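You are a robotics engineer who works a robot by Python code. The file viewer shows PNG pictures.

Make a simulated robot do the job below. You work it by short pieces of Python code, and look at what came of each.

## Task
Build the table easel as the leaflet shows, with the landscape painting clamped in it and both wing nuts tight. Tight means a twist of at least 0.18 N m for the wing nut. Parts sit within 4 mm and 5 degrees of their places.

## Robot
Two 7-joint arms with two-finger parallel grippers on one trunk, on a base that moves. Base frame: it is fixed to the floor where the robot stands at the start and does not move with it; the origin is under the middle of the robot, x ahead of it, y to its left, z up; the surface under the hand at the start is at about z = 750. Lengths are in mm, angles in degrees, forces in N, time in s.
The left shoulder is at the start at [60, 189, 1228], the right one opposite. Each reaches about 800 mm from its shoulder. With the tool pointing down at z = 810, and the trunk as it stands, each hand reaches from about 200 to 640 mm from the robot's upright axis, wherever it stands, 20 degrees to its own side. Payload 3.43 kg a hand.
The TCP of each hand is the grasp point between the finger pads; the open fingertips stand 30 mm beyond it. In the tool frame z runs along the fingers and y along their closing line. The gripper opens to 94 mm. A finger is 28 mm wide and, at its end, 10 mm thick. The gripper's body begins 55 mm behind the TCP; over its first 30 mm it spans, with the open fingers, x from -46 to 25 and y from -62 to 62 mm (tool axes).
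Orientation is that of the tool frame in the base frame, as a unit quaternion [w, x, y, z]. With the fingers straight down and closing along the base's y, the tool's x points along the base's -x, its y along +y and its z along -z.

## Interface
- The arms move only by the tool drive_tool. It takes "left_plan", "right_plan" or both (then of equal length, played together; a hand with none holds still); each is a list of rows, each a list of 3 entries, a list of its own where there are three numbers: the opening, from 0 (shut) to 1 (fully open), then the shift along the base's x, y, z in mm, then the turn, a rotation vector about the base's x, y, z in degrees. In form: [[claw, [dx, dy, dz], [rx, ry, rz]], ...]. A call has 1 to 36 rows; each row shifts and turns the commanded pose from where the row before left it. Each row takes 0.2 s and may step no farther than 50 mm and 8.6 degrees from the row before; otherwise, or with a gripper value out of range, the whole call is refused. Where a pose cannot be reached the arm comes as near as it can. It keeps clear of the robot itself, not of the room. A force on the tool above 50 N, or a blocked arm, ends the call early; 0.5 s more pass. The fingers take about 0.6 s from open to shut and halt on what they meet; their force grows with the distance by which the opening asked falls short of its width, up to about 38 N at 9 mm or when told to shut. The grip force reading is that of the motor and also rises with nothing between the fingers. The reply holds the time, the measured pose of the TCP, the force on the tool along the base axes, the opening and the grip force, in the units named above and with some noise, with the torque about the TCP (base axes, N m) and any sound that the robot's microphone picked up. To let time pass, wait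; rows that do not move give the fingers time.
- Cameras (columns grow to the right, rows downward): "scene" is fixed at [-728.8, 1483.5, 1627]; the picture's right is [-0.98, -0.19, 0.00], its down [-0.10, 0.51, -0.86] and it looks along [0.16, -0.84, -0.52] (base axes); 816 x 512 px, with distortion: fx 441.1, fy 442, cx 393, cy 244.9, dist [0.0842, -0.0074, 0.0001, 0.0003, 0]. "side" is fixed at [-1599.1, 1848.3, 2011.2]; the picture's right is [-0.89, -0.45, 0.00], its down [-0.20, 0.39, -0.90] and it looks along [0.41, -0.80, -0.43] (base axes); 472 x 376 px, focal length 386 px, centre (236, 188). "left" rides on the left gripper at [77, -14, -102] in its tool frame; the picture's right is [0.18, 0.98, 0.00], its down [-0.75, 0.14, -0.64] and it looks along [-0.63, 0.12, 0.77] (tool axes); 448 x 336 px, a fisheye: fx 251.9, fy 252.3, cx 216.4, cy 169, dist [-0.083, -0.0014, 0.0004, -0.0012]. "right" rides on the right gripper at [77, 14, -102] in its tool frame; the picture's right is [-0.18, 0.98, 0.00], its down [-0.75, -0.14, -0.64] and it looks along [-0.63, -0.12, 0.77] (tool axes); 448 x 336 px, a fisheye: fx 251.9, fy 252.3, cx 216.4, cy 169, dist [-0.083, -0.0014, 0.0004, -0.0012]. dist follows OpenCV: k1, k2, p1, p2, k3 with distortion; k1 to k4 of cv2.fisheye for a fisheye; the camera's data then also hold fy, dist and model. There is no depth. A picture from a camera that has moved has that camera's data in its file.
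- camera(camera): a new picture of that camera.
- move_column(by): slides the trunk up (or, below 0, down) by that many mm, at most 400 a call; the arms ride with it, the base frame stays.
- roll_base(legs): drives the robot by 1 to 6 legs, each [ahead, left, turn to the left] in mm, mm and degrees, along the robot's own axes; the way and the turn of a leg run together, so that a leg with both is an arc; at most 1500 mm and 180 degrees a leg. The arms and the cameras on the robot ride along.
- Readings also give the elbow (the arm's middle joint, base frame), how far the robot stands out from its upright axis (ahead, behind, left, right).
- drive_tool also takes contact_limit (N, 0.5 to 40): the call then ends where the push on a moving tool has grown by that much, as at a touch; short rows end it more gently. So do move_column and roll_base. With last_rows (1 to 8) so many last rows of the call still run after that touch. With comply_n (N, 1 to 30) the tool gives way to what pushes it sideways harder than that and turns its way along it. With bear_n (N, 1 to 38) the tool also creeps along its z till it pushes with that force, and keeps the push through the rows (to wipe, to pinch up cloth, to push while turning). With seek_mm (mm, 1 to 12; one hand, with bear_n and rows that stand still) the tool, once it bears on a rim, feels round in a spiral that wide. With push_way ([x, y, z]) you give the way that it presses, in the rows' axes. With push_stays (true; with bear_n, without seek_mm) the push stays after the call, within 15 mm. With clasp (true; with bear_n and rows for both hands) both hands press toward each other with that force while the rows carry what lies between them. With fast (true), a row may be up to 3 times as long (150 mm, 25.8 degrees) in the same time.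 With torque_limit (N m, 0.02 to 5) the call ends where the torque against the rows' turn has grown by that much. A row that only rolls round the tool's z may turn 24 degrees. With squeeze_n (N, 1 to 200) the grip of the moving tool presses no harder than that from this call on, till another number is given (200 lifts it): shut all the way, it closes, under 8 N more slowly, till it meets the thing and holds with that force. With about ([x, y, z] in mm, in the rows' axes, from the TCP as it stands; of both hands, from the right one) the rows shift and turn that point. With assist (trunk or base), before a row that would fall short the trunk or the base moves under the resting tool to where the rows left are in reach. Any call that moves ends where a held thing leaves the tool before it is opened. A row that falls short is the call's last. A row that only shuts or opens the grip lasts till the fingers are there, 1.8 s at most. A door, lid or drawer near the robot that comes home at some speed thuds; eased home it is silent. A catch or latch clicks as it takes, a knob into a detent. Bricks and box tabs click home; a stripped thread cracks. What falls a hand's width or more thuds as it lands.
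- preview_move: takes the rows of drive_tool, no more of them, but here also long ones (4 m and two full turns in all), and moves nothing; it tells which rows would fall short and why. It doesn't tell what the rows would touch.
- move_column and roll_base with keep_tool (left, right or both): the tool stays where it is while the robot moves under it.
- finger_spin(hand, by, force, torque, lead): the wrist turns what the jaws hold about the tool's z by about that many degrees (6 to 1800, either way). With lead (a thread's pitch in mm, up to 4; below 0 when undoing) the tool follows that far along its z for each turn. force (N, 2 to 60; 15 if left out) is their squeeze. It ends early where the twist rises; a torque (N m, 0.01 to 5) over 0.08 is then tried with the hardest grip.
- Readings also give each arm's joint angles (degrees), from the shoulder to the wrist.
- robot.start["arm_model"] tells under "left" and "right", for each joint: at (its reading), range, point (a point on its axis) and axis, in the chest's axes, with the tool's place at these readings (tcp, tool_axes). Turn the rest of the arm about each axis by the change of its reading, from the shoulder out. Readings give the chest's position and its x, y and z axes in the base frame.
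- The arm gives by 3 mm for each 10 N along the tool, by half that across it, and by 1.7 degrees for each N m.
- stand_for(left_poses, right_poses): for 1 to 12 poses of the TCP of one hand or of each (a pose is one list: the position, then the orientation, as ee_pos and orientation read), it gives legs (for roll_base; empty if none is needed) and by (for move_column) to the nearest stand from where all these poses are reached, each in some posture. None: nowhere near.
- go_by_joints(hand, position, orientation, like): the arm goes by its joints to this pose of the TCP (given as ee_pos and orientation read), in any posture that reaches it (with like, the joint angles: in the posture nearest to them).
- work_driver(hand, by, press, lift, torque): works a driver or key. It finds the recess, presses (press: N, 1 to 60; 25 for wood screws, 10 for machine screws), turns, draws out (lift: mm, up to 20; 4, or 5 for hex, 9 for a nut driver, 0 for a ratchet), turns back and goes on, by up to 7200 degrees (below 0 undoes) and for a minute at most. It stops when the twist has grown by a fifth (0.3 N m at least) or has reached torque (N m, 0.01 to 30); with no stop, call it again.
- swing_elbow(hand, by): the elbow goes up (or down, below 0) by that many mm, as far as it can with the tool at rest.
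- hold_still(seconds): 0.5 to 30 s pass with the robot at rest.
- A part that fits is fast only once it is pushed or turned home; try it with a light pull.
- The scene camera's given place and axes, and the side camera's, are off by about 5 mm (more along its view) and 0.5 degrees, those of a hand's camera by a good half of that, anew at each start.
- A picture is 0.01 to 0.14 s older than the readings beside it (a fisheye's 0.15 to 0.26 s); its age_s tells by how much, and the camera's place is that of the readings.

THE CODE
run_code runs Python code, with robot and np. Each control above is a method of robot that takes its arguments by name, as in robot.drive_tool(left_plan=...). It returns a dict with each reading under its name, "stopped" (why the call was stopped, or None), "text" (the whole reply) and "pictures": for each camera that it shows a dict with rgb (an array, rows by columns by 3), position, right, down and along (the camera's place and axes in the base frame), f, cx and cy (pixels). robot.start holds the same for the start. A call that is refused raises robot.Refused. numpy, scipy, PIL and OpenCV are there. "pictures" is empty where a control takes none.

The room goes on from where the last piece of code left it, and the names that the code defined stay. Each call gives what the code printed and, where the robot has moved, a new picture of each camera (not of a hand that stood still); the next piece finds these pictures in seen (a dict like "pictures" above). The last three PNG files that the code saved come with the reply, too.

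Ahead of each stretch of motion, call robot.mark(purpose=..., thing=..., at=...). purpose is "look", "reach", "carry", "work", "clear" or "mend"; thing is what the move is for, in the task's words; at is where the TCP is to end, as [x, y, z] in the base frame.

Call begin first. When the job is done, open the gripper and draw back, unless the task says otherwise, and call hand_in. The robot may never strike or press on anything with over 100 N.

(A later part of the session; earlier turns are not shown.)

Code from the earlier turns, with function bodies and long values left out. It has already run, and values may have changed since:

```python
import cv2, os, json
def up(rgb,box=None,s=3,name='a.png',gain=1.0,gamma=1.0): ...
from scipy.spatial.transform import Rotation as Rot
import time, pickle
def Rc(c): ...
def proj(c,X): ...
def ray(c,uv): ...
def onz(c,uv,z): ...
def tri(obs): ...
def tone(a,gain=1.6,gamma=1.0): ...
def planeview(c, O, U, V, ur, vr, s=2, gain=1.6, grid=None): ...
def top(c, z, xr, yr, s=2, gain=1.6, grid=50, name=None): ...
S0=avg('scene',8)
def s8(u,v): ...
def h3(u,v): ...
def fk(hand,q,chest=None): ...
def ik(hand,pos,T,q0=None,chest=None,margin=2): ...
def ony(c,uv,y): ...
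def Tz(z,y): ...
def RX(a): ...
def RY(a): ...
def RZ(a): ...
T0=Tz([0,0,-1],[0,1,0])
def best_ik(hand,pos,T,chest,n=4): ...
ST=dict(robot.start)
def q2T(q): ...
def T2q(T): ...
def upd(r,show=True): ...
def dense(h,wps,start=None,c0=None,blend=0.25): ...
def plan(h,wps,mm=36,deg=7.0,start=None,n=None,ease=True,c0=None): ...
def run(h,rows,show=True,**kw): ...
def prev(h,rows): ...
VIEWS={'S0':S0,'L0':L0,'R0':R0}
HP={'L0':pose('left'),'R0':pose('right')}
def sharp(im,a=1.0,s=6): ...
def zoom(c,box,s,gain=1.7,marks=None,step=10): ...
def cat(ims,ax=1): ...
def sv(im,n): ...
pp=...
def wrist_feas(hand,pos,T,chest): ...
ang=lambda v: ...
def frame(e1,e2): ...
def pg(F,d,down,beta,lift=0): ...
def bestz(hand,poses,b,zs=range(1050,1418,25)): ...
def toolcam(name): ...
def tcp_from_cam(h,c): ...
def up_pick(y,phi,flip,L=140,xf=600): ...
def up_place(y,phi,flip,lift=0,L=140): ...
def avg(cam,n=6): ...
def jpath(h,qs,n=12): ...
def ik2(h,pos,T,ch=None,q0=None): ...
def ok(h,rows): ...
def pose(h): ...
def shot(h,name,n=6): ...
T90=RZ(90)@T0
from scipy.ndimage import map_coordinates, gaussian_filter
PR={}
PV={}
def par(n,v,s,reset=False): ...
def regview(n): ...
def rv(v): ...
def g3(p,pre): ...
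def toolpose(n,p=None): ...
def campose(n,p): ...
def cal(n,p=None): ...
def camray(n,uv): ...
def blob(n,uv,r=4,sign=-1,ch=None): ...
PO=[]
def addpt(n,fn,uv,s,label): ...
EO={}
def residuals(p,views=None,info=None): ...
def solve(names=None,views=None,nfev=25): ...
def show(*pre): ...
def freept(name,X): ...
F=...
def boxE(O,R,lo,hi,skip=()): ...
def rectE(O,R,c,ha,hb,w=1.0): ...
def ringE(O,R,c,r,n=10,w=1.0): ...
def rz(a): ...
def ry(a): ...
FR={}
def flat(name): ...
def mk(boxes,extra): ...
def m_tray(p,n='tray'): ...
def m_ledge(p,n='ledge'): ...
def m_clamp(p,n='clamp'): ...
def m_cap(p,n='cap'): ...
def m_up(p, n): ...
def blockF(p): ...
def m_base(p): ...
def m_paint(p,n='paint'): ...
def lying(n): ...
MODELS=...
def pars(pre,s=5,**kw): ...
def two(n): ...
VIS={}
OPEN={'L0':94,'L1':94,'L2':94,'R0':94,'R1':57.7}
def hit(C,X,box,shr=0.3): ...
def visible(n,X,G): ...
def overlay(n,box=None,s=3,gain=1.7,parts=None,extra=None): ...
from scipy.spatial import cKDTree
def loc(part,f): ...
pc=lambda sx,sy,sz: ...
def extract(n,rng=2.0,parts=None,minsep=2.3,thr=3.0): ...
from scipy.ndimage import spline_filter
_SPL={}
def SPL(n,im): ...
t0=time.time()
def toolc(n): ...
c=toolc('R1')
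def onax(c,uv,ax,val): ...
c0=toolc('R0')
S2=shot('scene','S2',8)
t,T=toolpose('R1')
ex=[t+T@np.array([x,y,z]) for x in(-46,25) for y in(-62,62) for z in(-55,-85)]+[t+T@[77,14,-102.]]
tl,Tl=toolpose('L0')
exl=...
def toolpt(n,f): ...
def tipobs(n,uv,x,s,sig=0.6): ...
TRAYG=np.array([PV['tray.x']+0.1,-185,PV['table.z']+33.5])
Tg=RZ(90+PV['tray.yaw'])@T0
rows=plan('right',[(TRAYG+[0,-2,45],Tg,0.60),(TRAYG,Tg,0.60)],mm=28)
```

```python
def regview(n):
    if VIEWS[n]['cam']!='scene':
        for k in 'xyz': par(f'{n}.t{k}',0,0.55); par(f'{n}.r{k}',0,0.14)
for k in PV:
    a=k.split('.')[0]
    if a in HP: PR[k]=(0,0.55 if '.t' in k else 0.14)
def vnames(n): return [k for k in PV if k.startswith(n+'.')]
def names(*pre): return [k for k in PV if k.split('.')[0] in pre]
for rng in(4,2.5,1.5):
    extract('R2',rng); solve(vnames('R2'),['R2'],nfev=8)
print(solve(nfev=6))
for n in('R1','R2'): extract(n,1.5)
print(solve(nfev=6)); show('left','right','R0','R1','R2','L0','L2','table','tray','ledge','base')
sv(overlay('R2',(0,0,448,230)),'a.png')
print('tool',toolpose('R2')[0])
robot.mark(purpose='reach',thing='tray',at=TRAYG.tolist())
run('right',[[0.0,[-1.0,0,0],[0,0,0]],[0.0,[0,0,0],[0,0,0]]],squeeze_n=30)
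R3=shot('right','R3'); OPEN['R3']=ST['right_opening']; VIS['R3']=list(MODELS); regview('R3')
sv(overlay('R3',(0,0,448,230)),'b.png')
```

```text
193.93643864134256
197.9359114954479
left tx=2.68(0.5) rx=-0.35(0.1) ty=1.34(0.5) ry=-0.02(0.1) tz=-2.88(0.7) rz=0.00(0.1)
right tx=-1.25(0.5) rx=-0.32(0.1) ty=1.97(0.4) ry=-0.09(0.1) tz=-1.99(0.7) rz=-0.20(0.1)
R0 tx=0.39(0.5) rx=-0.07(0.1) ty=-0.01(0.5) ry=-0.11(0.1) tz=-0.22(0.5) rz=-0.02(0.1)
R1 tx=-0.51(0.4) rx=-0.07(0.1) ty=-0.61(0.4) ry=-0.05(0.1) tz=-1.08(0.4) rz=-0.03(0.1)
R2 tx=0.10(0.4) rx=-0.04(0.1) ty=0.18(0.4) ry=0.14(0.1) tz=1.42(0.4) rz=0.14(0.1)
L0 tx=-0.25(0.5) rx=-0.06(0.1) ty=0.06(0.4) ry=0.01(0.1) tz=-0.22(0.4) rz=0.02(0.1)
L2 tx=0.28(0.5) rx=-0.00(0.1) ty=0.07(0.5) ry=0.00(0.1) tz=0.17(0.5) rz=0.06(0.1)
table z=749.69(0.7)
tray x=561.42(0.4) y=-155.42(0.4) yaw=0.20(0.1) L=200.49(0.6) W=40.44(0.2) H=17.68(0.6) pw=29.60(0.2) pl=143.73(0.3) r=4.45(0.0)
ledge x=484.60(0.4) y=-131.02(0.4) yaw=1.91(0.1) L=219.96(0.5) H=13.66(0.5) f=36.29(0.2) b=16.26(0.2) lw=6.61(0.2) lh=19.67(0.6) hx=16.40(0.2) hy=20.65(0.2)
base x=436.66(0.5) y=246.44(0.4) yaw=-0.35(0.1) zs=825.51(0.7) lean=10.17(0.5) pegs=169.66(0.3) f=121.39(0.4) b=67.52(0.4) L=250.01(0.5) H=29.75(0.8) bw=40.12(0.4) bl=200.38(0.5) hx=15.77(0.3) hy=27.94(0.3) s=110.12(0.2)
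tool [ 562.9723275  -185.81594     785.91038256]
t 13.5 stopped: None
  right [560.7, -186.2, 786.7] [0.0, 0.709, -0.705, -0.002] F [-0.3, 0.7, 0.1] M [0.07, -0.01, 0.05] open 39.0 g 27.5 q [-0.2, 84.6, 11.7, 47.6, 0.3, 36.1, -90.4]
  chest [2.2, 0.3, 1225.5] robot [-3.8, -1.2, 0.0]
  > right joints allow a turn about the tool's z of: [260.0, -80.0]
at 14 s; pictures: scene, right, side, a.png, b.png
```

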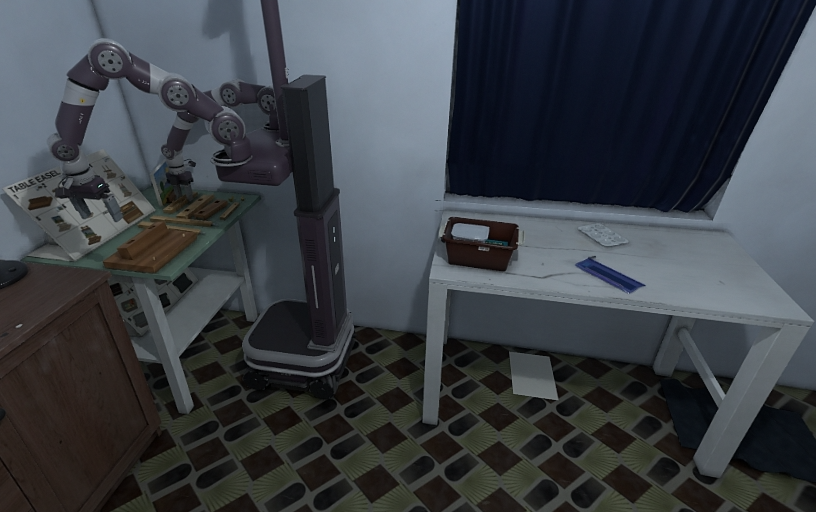

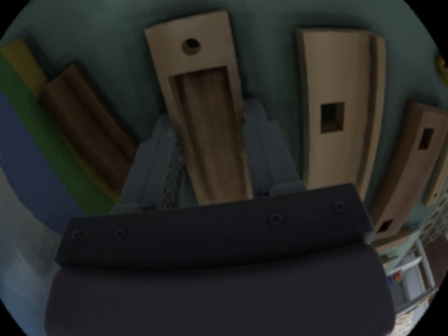

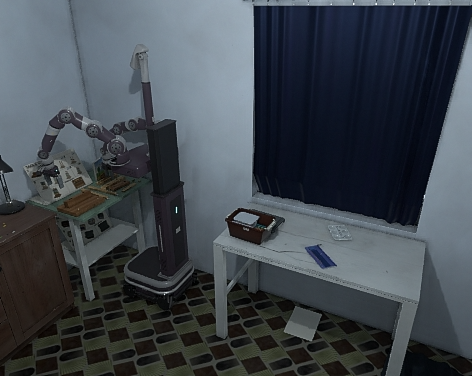

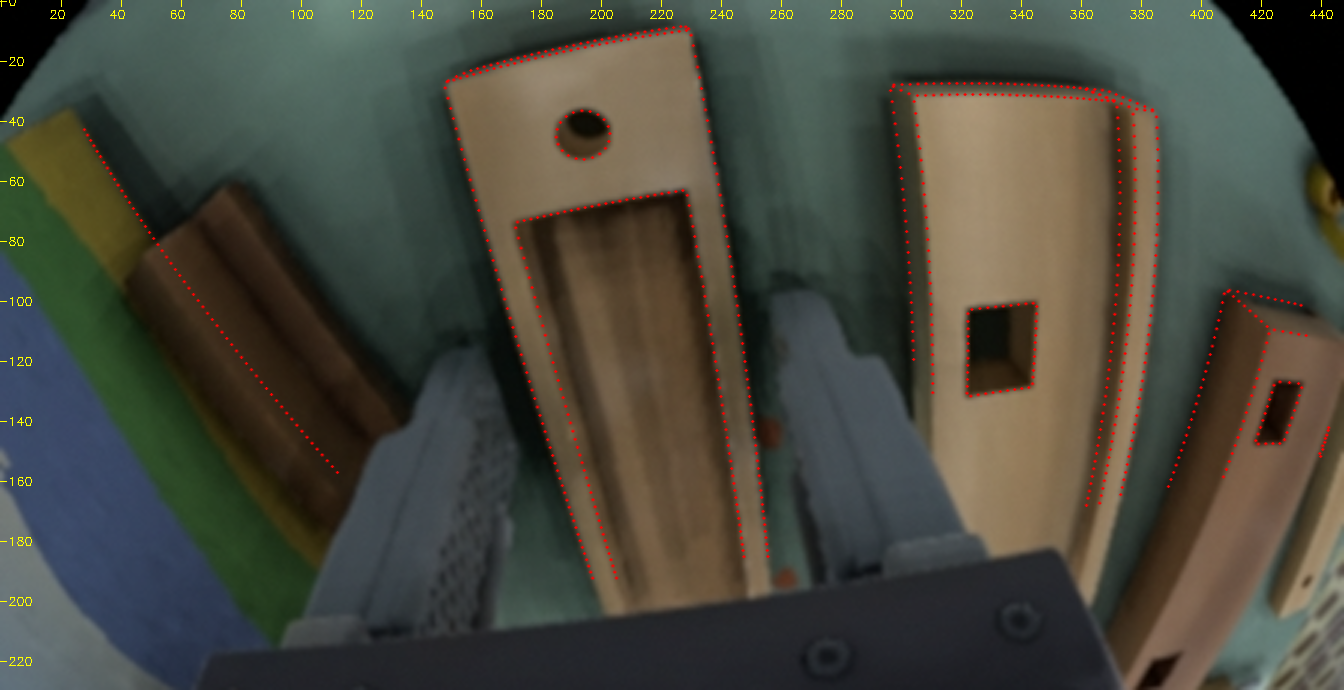

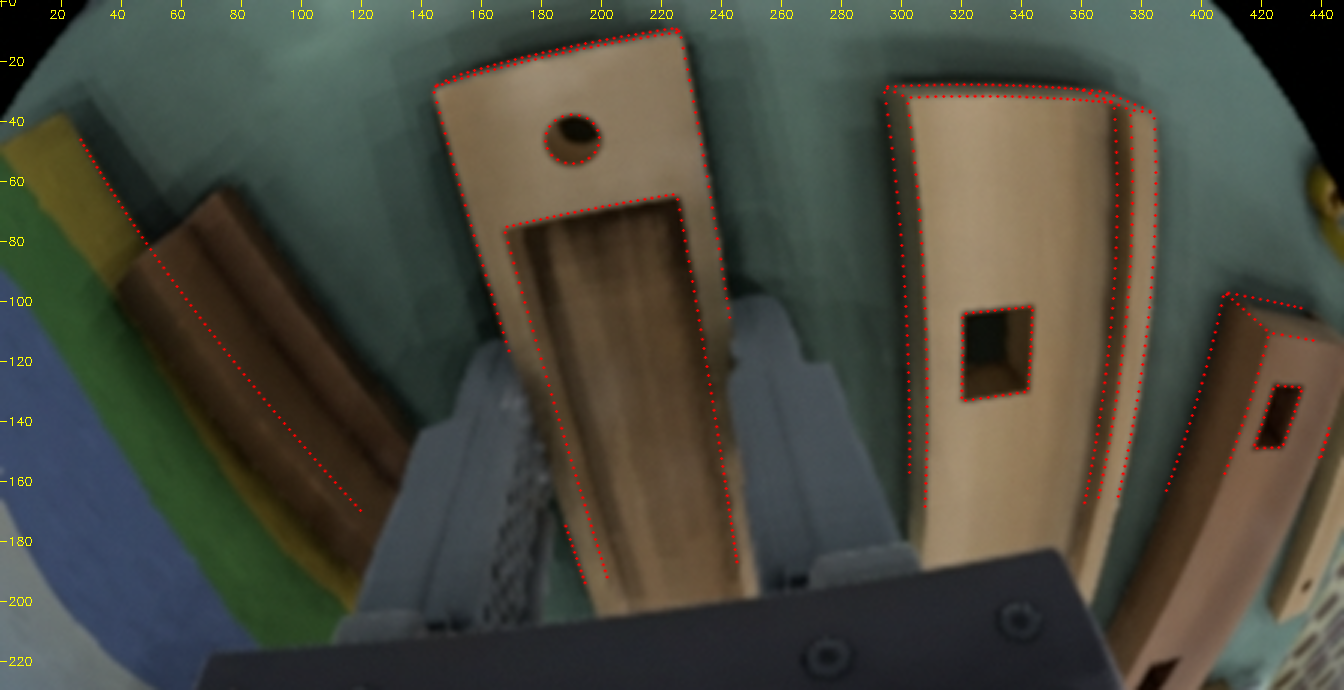

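```python
extract('R3',1.5); solve(vnames('R3'),['R3'],nfev=8); t3,T3=toolpose('R3'); print(t3)
MFN={'tray':m_tray,'ledge':m_ledge,'clamp':m_clamp,'cap':m_cap,'upA':m_up,'upB':m_up,'paint':m_paint}
HELD={}
def grab(part,n,s=(0.7,0.5,0.7),sr=(0.5,0.7,0.5)):
    t,T=toolpose(n); O,R=FR[part](PV); HELD[part]=(T.T@(O-t),T.T@R)
    for k,a,b in zip('xyz',s,sr): par(f'{part}H.t{k}',0,a,True); par(f'{part}H.r{k}',0,b,True)
    print('in hand',HELD[part][0].round(2))
def inhand(part,p=None):
    p=PV if p is None else p; o,R=HELD[part]; dR=rv(g3(p,part+'H.r')); piv=np.array([0,0,24.])
    return dR@(o-piv)+piv+g3(p,part+'H.t'),dR@R
def heldin(part,n):
    key=part+'@'+n
    def fr(p):
        t,T=toolpose(n,p); o,R=inhand(part,p); return t+T@o,T@R
    FR[key]=fr; MODELS[key]=lambda p: MFN[part](p,key); return key
def tool_for(part,O,R):
    o,Rh=inhand(part); T=R@Rh.T; return O-T@o,T
WORLD=['tray','ledge','clamp','cap','upA','upB','base','paint']
def view(h,n,held=None,N=6):
    c=shot(h,n,N); OPEN[n]=ST[h+'_opening']; regview(n); VIS[n]=list(WORLD)+([heldin(held,n)] if held else []); return c
grab('tray','R3'); WORLD.remove('tray')
tgt=np.array([385,195,880.])
rows=plan('right',[([556,-182,830],Tg),([500,-80,882],Tg),(tgt,RZ(90-0.35)@T0)])
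if ok('right',rows):
    robot.mark(purpose='carry',thing='tray',at=[340,216,816])
    run('right',rows)
    view('right','R4','tray'); sv(overlay('R4',(0,0,448,230)),'a.png')
```

```text
[ 561.49087884 -186.33480173  784.63232366]
in hand [-30.85  -0.07  35.01]
preview 15 rows: every row is in reach
t 17.0 stopped: None
  right [384.8, 194.0, 880.7] [0.001, -0.705, 0.709, -0.001] F [-0.1, 0.3, 0.0] M [0.0, -0.03, -0.02] open 39.0 g 27.1 q [-49.7, 65.6, 16.3, 60.6, -0.1, 37.3, -39.9]
  chest [2.4, 1.8, 1226.2] robot [-3.8, -1.2, 0.0]
  > right joints allow a turn about the tool's z of: [210.0, -130.0]
at 17 s; pictures: scene, right, side, a.png
```

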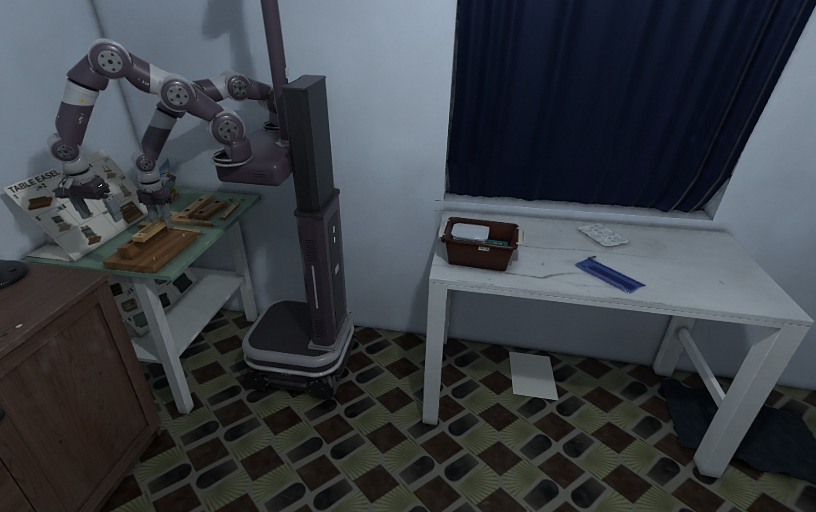

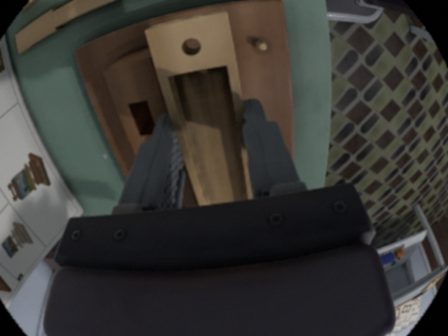

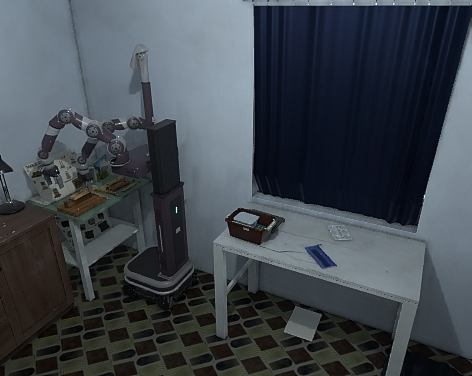

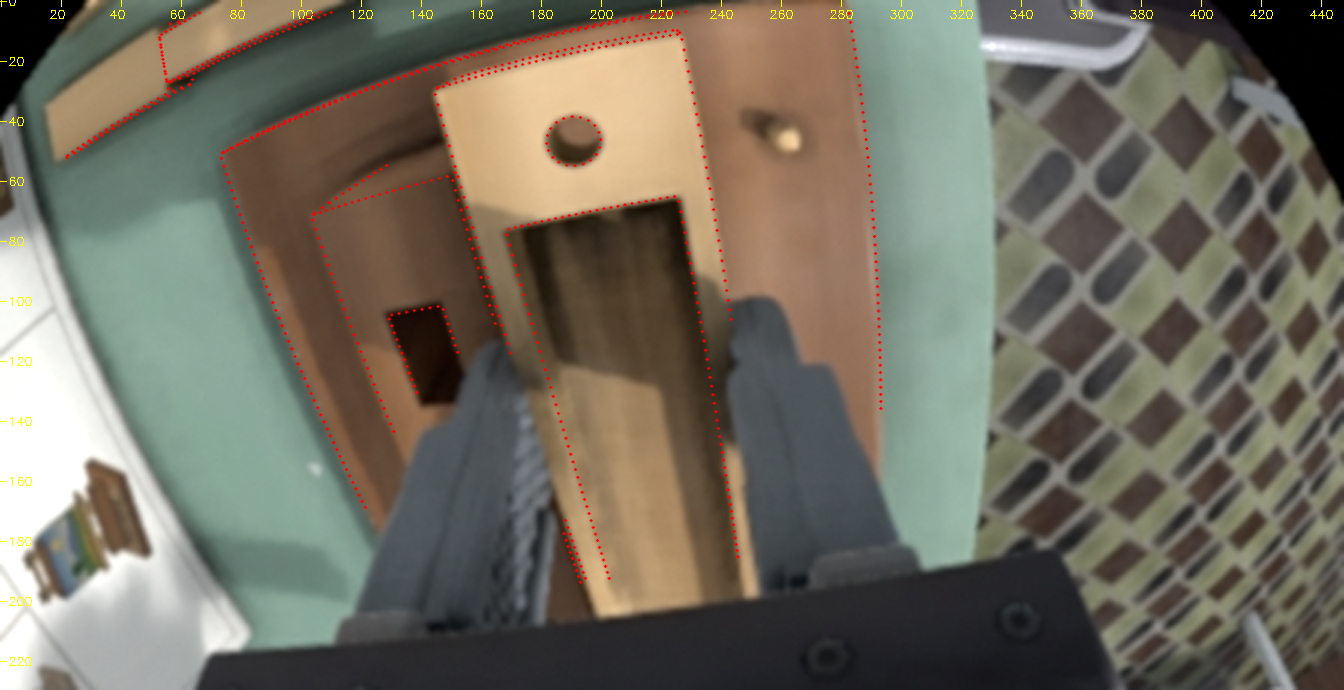

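```python
for rng in(2,1.5):
    extract('R4',rng); solve(names('R4','trayH'),['R4'],nfev=8)
print(solve(nfev=5)); show('right','R4','trayH','base')
pars('peg',f=96.5,h=12)
def pegP(s,top=1): return lambda p: np.array([p['base.x'],p['base.y'],p['table.z']+p['base.H']])+rz(p['base.yaw'])@np.array([-p['peg.f'],s*p['base.pegs']/2,p['peg.h']*top])
def pegpts(s):
    c=[]
    for top in(0,1):
        c+=[pegP(s,top)(PV)+3.5*np.array([np.cos(a),np.sin(a),0]) for a in np.arange(8)*np.pi/4]
    return np.array(c)
def pz(n,s,w=12,sc=14):
    c=cal(n); q=proj(c,pegP(s,0.5)(PV))[0].astype(int); box=(q[0]-w,max(q[1]-w,0),q[0]+w,max(q[1]-w,0)+2*w)
    im=zoom(c,box,sc,1.6,step=5)
    for p_ in proj(c,pegpts(s)): cv2.circle(im,(int((p_[0]-box[0]+.5)*sc),int((p_[1]-box[1]+.5)*sc)),1,(255,0,0),-1)
    return im
sv(cat([cat([pz('R4',-1),pz('L2',-1),pz('R0',-1),pz('S0',-1)]),cat([pz('L0',1),pz('L2',1),pz('R0',1),pz('S0',1)])],0),'a.png')
```

```text
237.50321411478765
right tx=-1.63(0.4) rx=-0.29(0.1) ty=2.03(0.3) ry=-0.03(0.1) tz=-1.61(0.6) rz=-0.17(0.1)
R4 tx=-0.19(0.4) rx=-0.12(0.1) ty=0.38(0.4) ry=-0.06(0.1) tz=0.01(0.4) rz=-0.07(0.1)
trayH tx=0.01(0.3) rx=0.13(0.5) ty=0.13(0.2) ry=0.08(0.5) tz=-0.22(0.6) rz=0.13(0.2)
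base x=436.75(0.4) y=246.28(0.4) yaw=-0.30(0.1) zs=825.23(0.6) lean=10.14(0.5) pegs=169.50(0.3) f=121.53(0.3) b=67.43(0.3) L=249.33(0.5) H=29.91(0.7) bw=40.19(0.3) bl=200.44(0.4) hx=15.85(0.2) hy=28.16(0.3) s=110.12(0.2)
at 17 s; pictures: a.png
```

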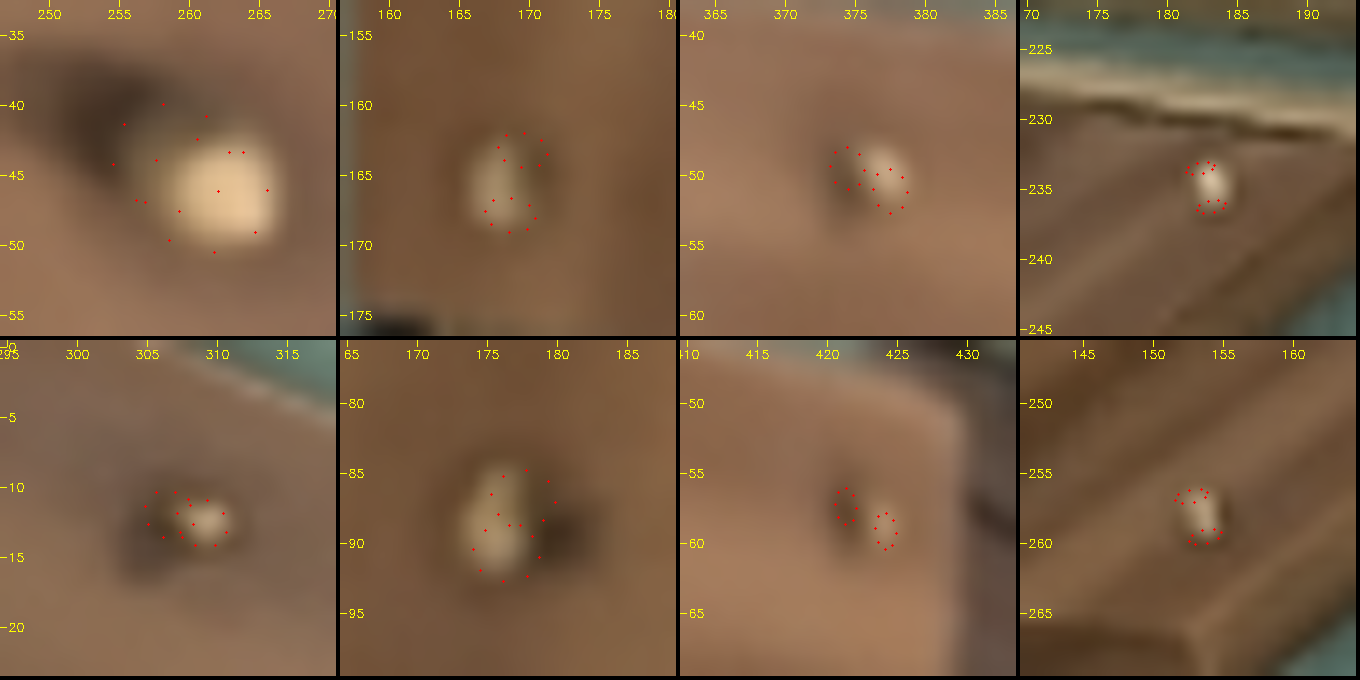

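```python
PV['peg.f']=97.0
def tray_goal(lift=0):
    R=rz(PV['base.yaw']); O=(pegP(1,0)(PV)+pegP(-1,0)(PV))/2+[0,0,lift]; return tool_for('tray',O,R)
g,T=tray_goal(17); print(g,Rot.from_matrix(T@T90.T).as_rotvec(degrees=True))
rows=plan('right',[(g+[8,-3,28],T),(g,T)],start=toolpose('R4'),mm=25)
if ok('right',rows):
    robot.mark(purpose='carry',thing='tray',at=tray_goal()[0].tolist())
    run('right',rows)
    view('right','R5','tray'); view('left','L3','tray' if False else None)
    for rng in(3,1.5):
        extract('R5',rng); solve(names('R5'),['R5'],nfev=8)
    show('R5'); t,Tn=toolpose('R5'); print('err',(t-g).round(2),Rot.from_matrix(Tn@T.T).as_rotvec(degrees=True).round(2))
    sv(overlay('R5',(0,0,448,230),extra=pegpts(-1)[8:]),'a.png')
    VIS['L3'].append('tray@R5'); sv(overlay('L3',(130,45,300,220),6),'b.png')
```

```text
[339.73197993 215.85583162 830.95360073] [ 0.19611818  0.17951527 -0.1748218 ]
preview 5 rows: every row is in reach
t 18.5 stopped: None
  right [340.3, 215.3, 831.3] [0.0, -0.705, 0.709, 0.002] F [0.3, 0.0, -1.8] M [0.01, 0.01, -0.01] open 39.0 g 27.6 q [-55.2, 71.9, 17.4, 57.3, 0.3, 33.2, -34.8]
  chest [2.2, 2.0, 1226.3] robot [-3.8, -1.2, 0.0]
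  > right joints allow a turn about the tool's z of: [200.0, -130.0]
R5 tx=-0.63(0.2) rx=-0.00(0.1) ty=1.04(0.2) ry=-0.12(0.1) tz=-0.16(0.2) rz=0.16(0.1)
err [-0.52 -1.   -0.9 ] [ 0.02 -0.35  0.07]
at 18 s; pictures: scene, right, side, a.png, b.png
```

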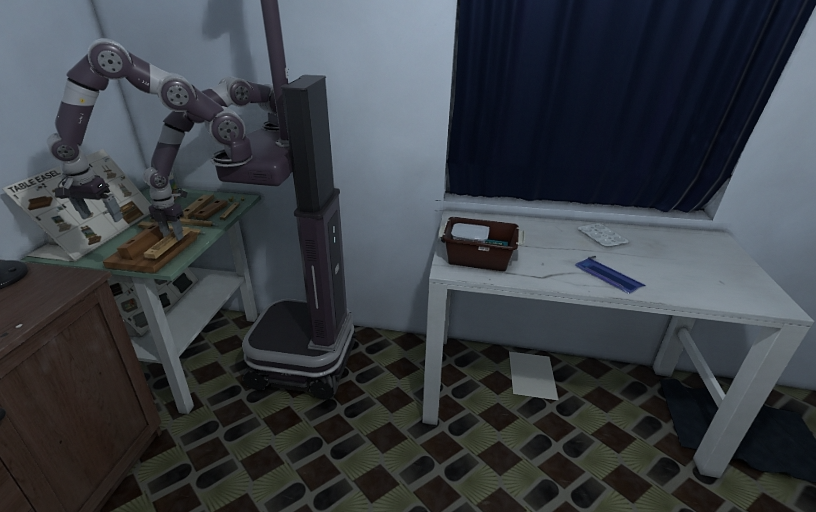

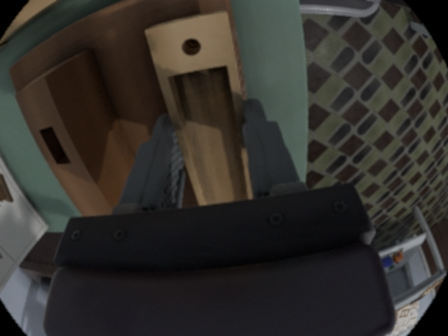

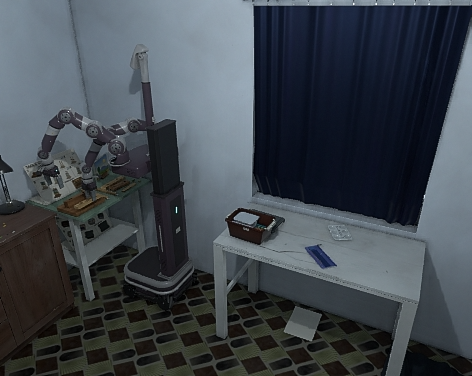

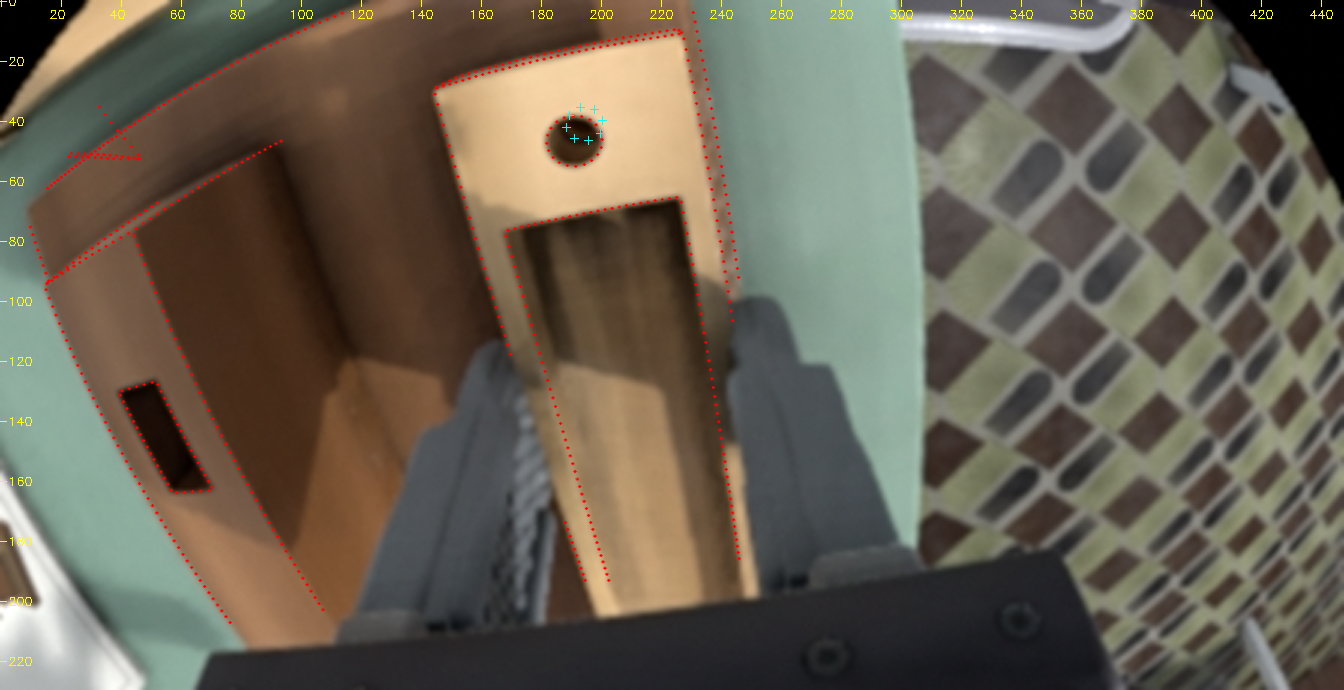

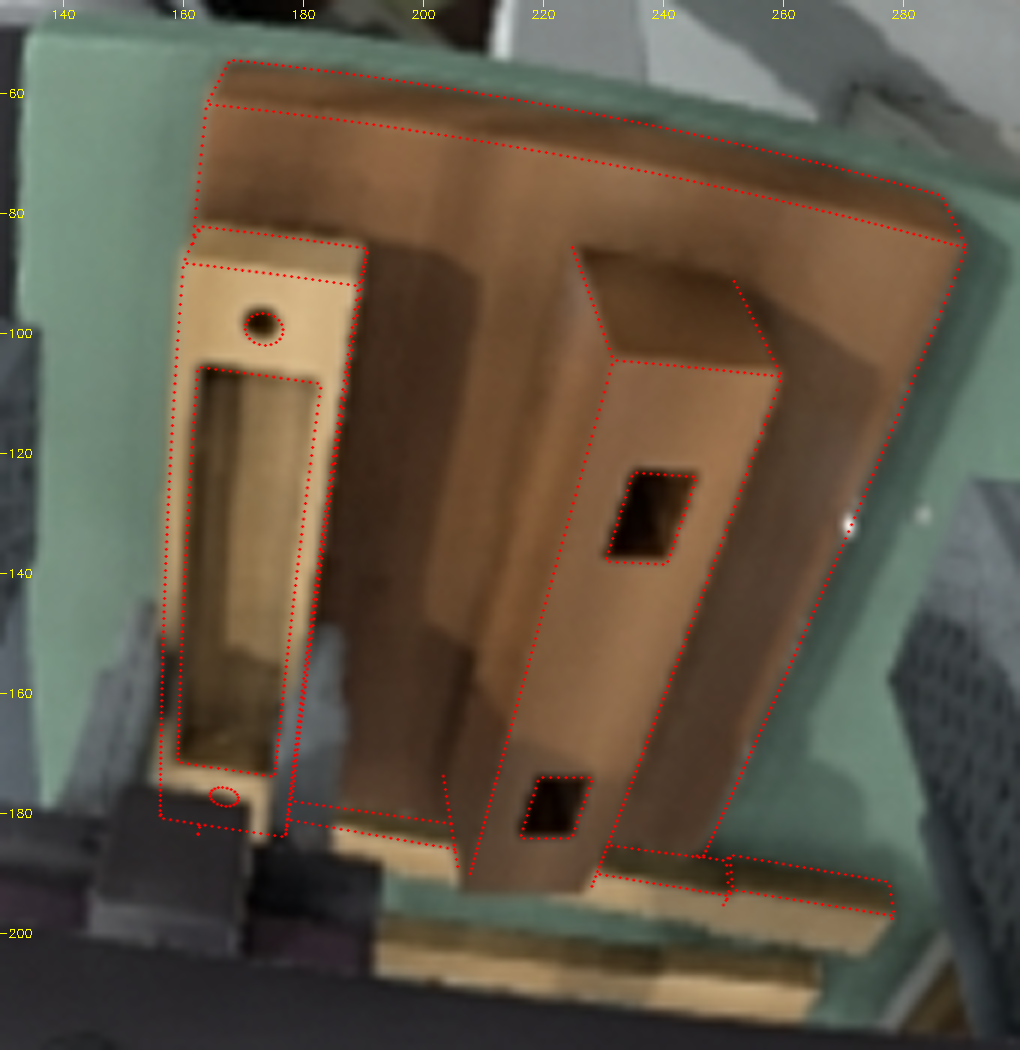

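```python
for rng in(1.5,):
    extract('L3',rng,['base','tray@R5'])
for key in [k for k in EO if k[0]=='L3' and k[1]=='tray@R5']:
    A,B,_=MODELS['tray@R5'](PV)['edges'][key[2]]
    if max(A[1],B[1])<200: del EO[key]
solve(names('R5','L3','trayH'),['R4','R5','L3'],nfev=8); show('R5','L3','trayH')
g,T=tray_goal(0); t,Tn=toolpose('R5'); print('to go',(g-t).round(2))
d=g-t; dr=Rot.from_matrix(T@Tn.T).as_rotvec(degrees=True)
rows=[[0.0,[d[0],d[1],-2.0],dr.tolist()]]+[[0.0,[0,0,(d[2]+2-1.5)/4],[0,0,0]]]*4
robot.mark(purpose='carry',thing='tray',at=g.tolist())
run('right',rows,contact_limit=6)
view('right','R6','tray')
for rng in(2,1.5):
    extract('R6',rng); solve(names('R6'),['R6'],nfev=8)
print('left to go',(g-toolpose('R6')[0]).round(2))
sv(overlay('R6',(0,0,448,230),extra=pegpts(-1)[8:]),'a.png')
```

```text
R5 tx=-0.77(0.2) rx=-0.01(0.1) ty=0.96(0.2) ry=-0.14(0.1) tz=-0.09(0.2) rz=0.20(0.1)
L3 tx=-0.01(0.4) rx=-0.05(0.1) ty=-0.95(0.4) ry=0.07(0.1) tz=0.19(0.4) rz=0.16(0.1)
trayH tx=-0.10(0.1) rx=0.19(0.4) ty=0.12(0.1) ry=0.01(0.3) tz=-0.07(0.2) rz=0.06(0.1)
to go [  0.68   0.99 -16.01]
t 19.8 stopped: stopped in row 4 (right hand): the force on the tool changed by as much as was asked; the commanded pose now lies on the row's line, as far along as the tool got
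  right [341.4, 217.7, 825.9] [-0.004, -0.705, 0.709, 0.003] F [0.2, -1.5, -0.2] M [-0.05, -0.02, -0.03] open 39.0 g 27.7 q [-55.2, 73.8, 16.5, 55.5, 0.9, 34.3, -35.2]
  chest [2.2, 1.7, 1226.2] robot [-3.8, -1.2, 0.0]
  > right joints allow a turn about the tool's z of: [200.0, -130.0]
  > stopped in row 4 (right hand): the force on the tool changed by as much as was asked; the commanded pose now lies on the row's line, as far along as the tool got
left to go [ 0.13 -0.34 -9.64]
at 20 s; pictures: scene, right, side, a.png
```

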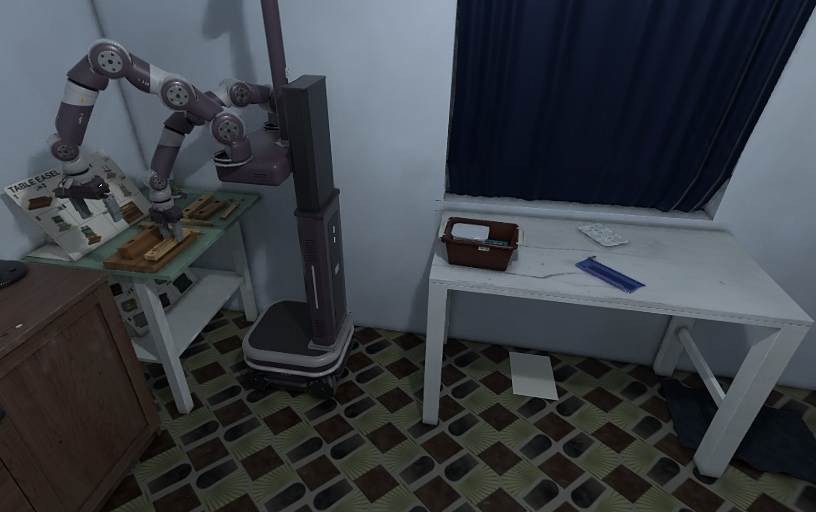

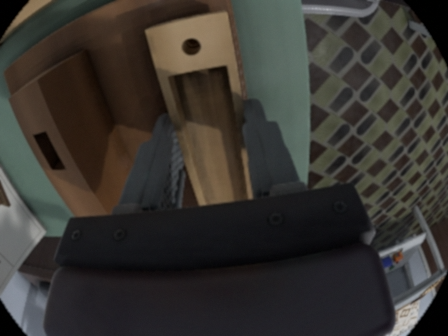

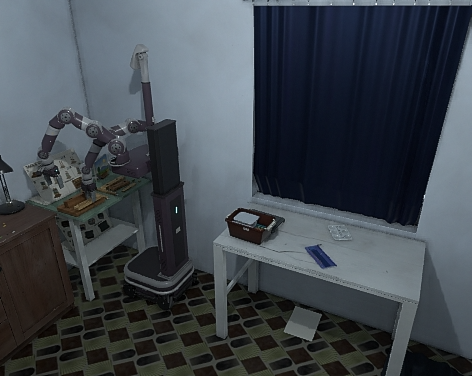

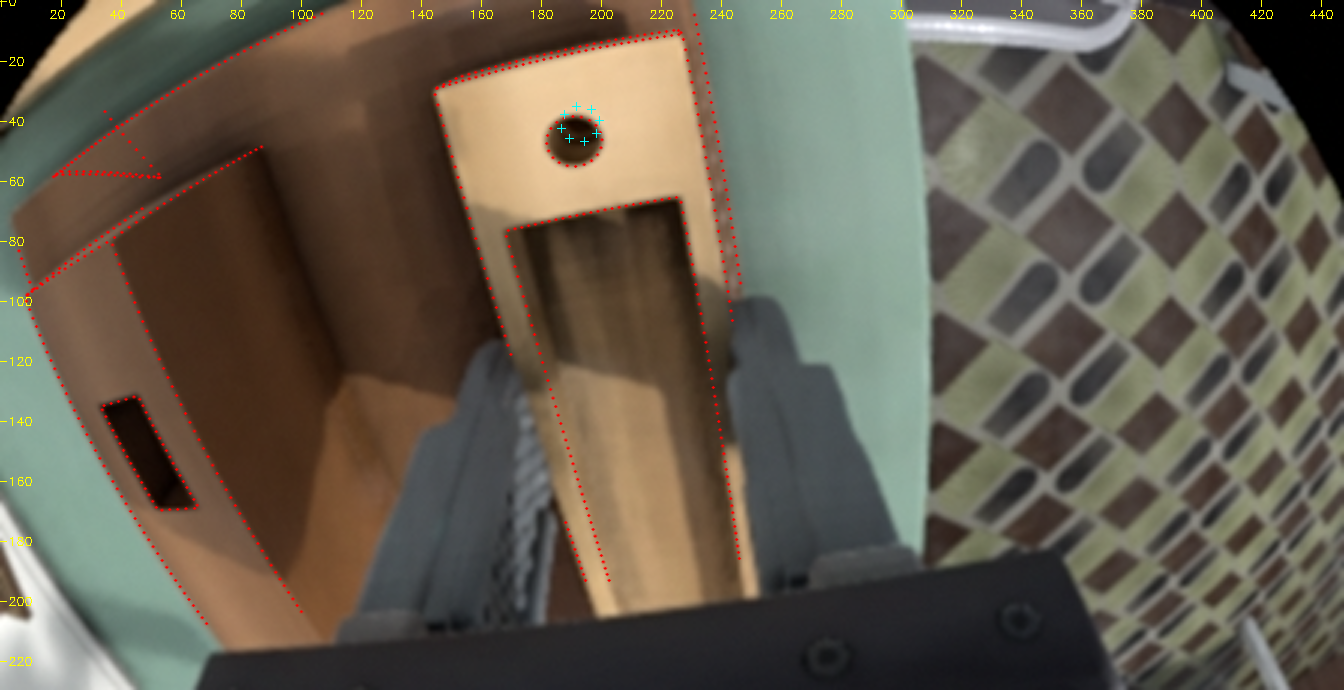

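```python
c=shot('right','R6b',12); view('left','L4'); VIS['L4'].append('tray@R6')
ring=lambda O,r: np.array([O+r*np.array([np.cos(a),np.sin(a),0]) for a in np.arange(12)*np.pi/6])
O,R=FR['tray@R6'](PV)
im=zoom(c,(172,26,212,66),18,4.5,step=5)
for X,col in((ring(O+R@[0,-85,0],4.5),(255,0,0)),(ring(pegP(-1,0.8)(PV),4),(0,255,255))):
    for q in proj(cal('R6'),X): cv2.circle(im,(int((q[0]-172+.5)*18),int((q[1]-26+.5)*18)),2,col,-1)
extract('L4',1.5,['base']); solve(names('L4'),['L4'],nfev=6)
sv(cat([im,overlay('L4',(150,70,200,120),14)]),'a.png')
print(Rot.from_matrix(R).as_rotvec(degrees=True),O,(pegP(1,0)(PV)+pegP(-1,0)(PV))/2)
show('R6','L4'); print(ST['right_contact_force'],ST['right_torque'])
```

```text
[-0.01474556  0.22693276 -0.21823564] [339.43430553 247.12545917 788.86367524] [339.74833856 246.79838563 779.23367863]
R6 tx=0.56(0.2) rx=0.05(0.1) ty=0.80(0.2) ry=-0.16(0.1) tz=-0.58(0.2) rz=0.19(0.1)
L4 tx=-0.02(0.4) rx=-0.05(0.1) ty=-0.46(0.4) ry=0.05(0.1) tz=0.32(0.4) rz=0.11(0.1)
[0.2, -1.5, -0.2] [-0.05, -0.02, -0.03]
at 20 s; pictures: a.png
```

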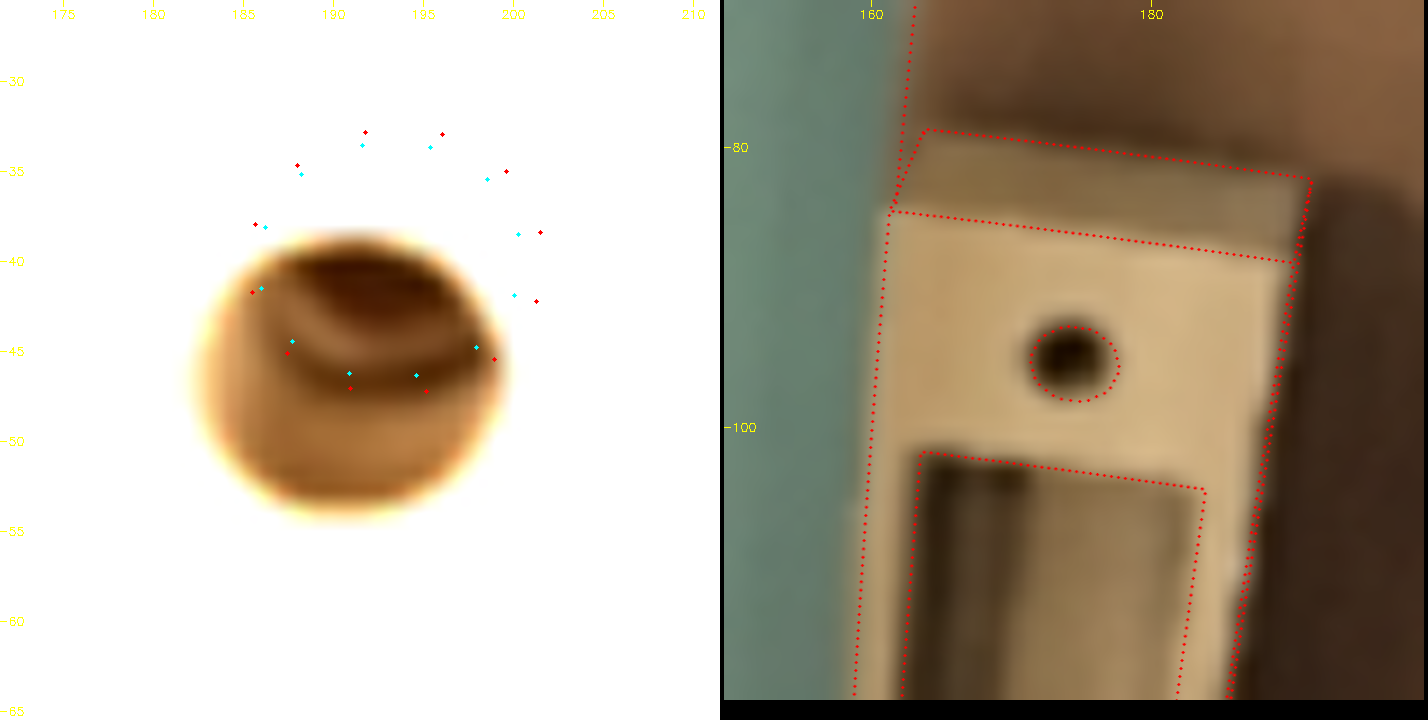

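```python
rows=[[0.0,[0.45,-0.8,-0.3],[0,-0.2,-0.2]]]+[[0.0,[0,0,-2.8],[0,0,0]]]*4
robot.mark(purpose='work',thing='tray',at=g.tolist())
run('right',rows,contact_limit=10)
view('right','R7','tray')
for rng in(2,1.5):
    extract('R7',rng); solve(names('R7'),['R7'],nfev=8)
print('left to go',(g-toolpose('R7')[0]).round(2))
view('left','L5'); VIS['L5'].append('tray@R7'); extract('L5',1.5,['base']); solve(names('L5'),['L5'],nfev=6)
sv(cat([zoom(VIEWS['R7'],(172,26,212,66),18,3,step=5),overlay('L5',(150,70,200,120),14)]),'a.png')
```

```text
t 21.1 stopped: stopped in row 4 (right hand): the force on the tool changed by as much as was asked; the commanded pose now lies on the row's line, as far along as the tool got
  right [341.2, 216.0, 824.2] [-0.002, -0.704, 0.71, 0.002] F [-1.9, -1.7, 1.4] M [-0.02, 0.05, -0.06] open 39.0 g 27.3 q [-55.1, 73.9, 16.6, 55.4, 0.4, 34.1, -34.9]
  chest [1.7, 3.0, 1227.3] robot [-3.8, -1.2, 0.0]
  > right joints allow a turn about the tool's z of: [200.0, -130.0]
  > stopped in row 4 (right hand): the force on the tool changed by as much as was asked; the commanded pose now lies on the row's line, as far along as the tool got
left to go [-0.78 -0.59 -9.04]
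at 21 s; pictures: scene, side, a.png
```

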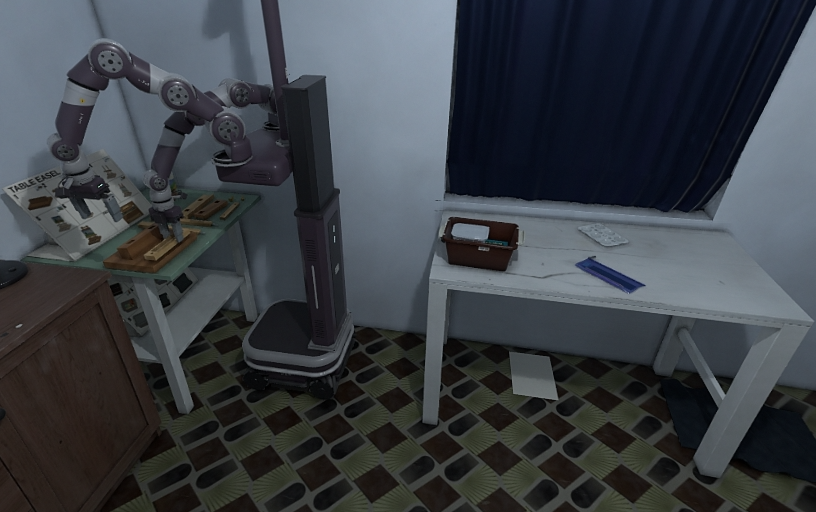

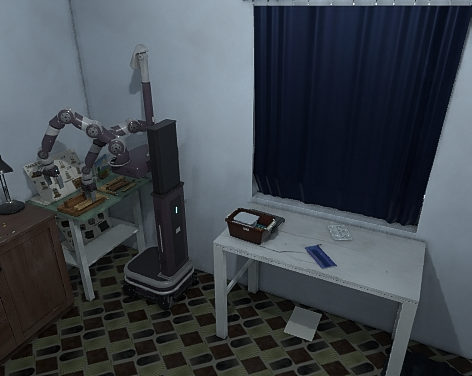

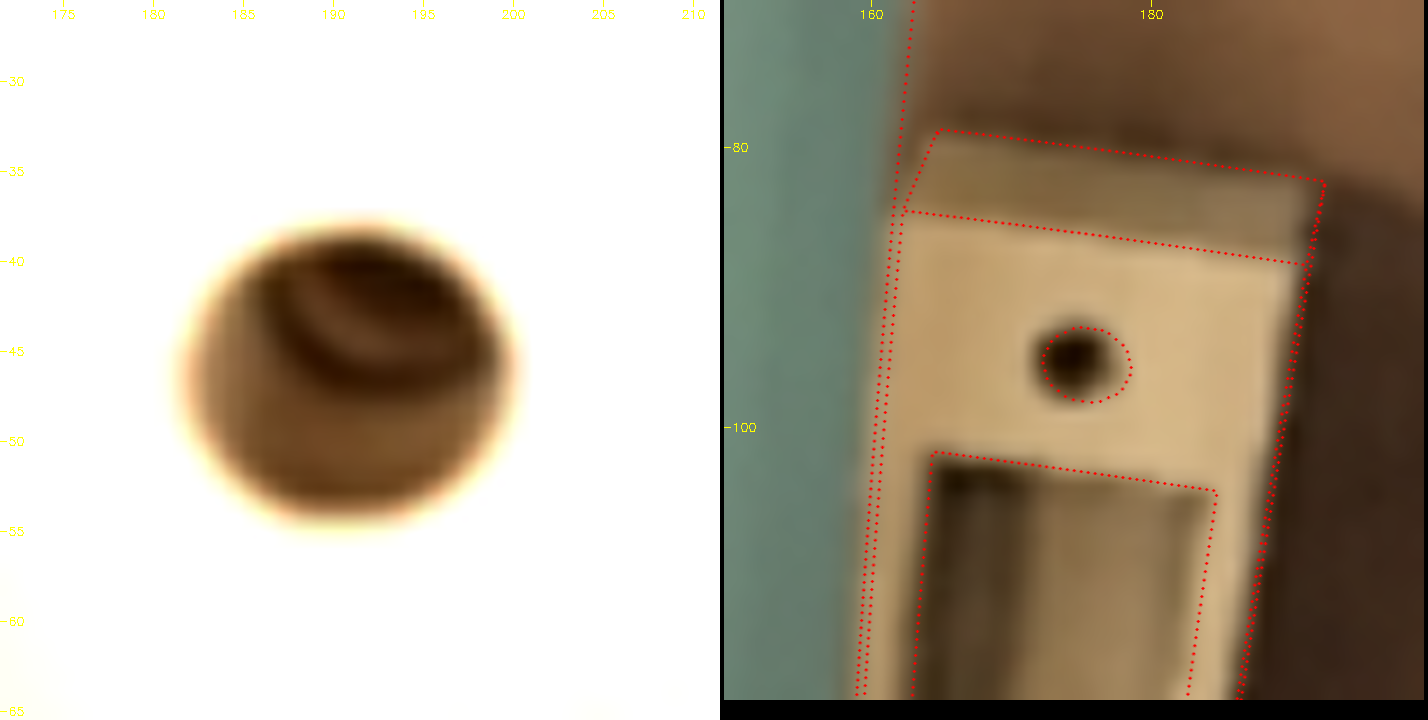

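```python
rows=[[0.0,[-0.6,-0.4,0],[0,0,0]]]+[[0.0,[0,0,0],[0,0,0]]]*6
robot.mark(purpose='work',thing='tray',at=g.tolist())
run('right',rows,bear_n=20)
view('right','R8','tray')
for rng in(3,2,1.5):
    extract('R8',rng); solve(names('R8'),['R8'],nfev=8)
print('left to go',(g-toolpose('R8')[0]).round(2))
view('left','L6'); VIS['L6'].append('tray@R8'); extract('L6',1.5,['base']); solve(names('L6'),['L6'],nfev=6)
sv(cat([zoom(VIEWS['R8'],(172,26,212,66),18,3,step=5),overlay('L6',(150,70,200,120),14)]),'a.png')
sv(overlay('R8',(0,0,448,230)),'b.png')
```

```text
t 22.8 stopped: None
  right [340.6, 216.6, 815.1] [0.0, -0.705, 0.709, 0.001] F [-3.9, -5.4, 19.8] M [-0.11, 0.1, -0.08] open 39.0 g 27.2 q [-55.2, 76.2, 16.1, 53.5, 0.2, 34.2, -34.6]
  chest [0.3, 0.8, 1227.2] robot [-3.8, -1.2, 0.0]
  > right joints allow a turn about the tool's z of: [200.0, -130.0]
left to go [-0.47 -0.5   0.21]
at 23 s; pictures: scene, right, side, a.png, b.png
```

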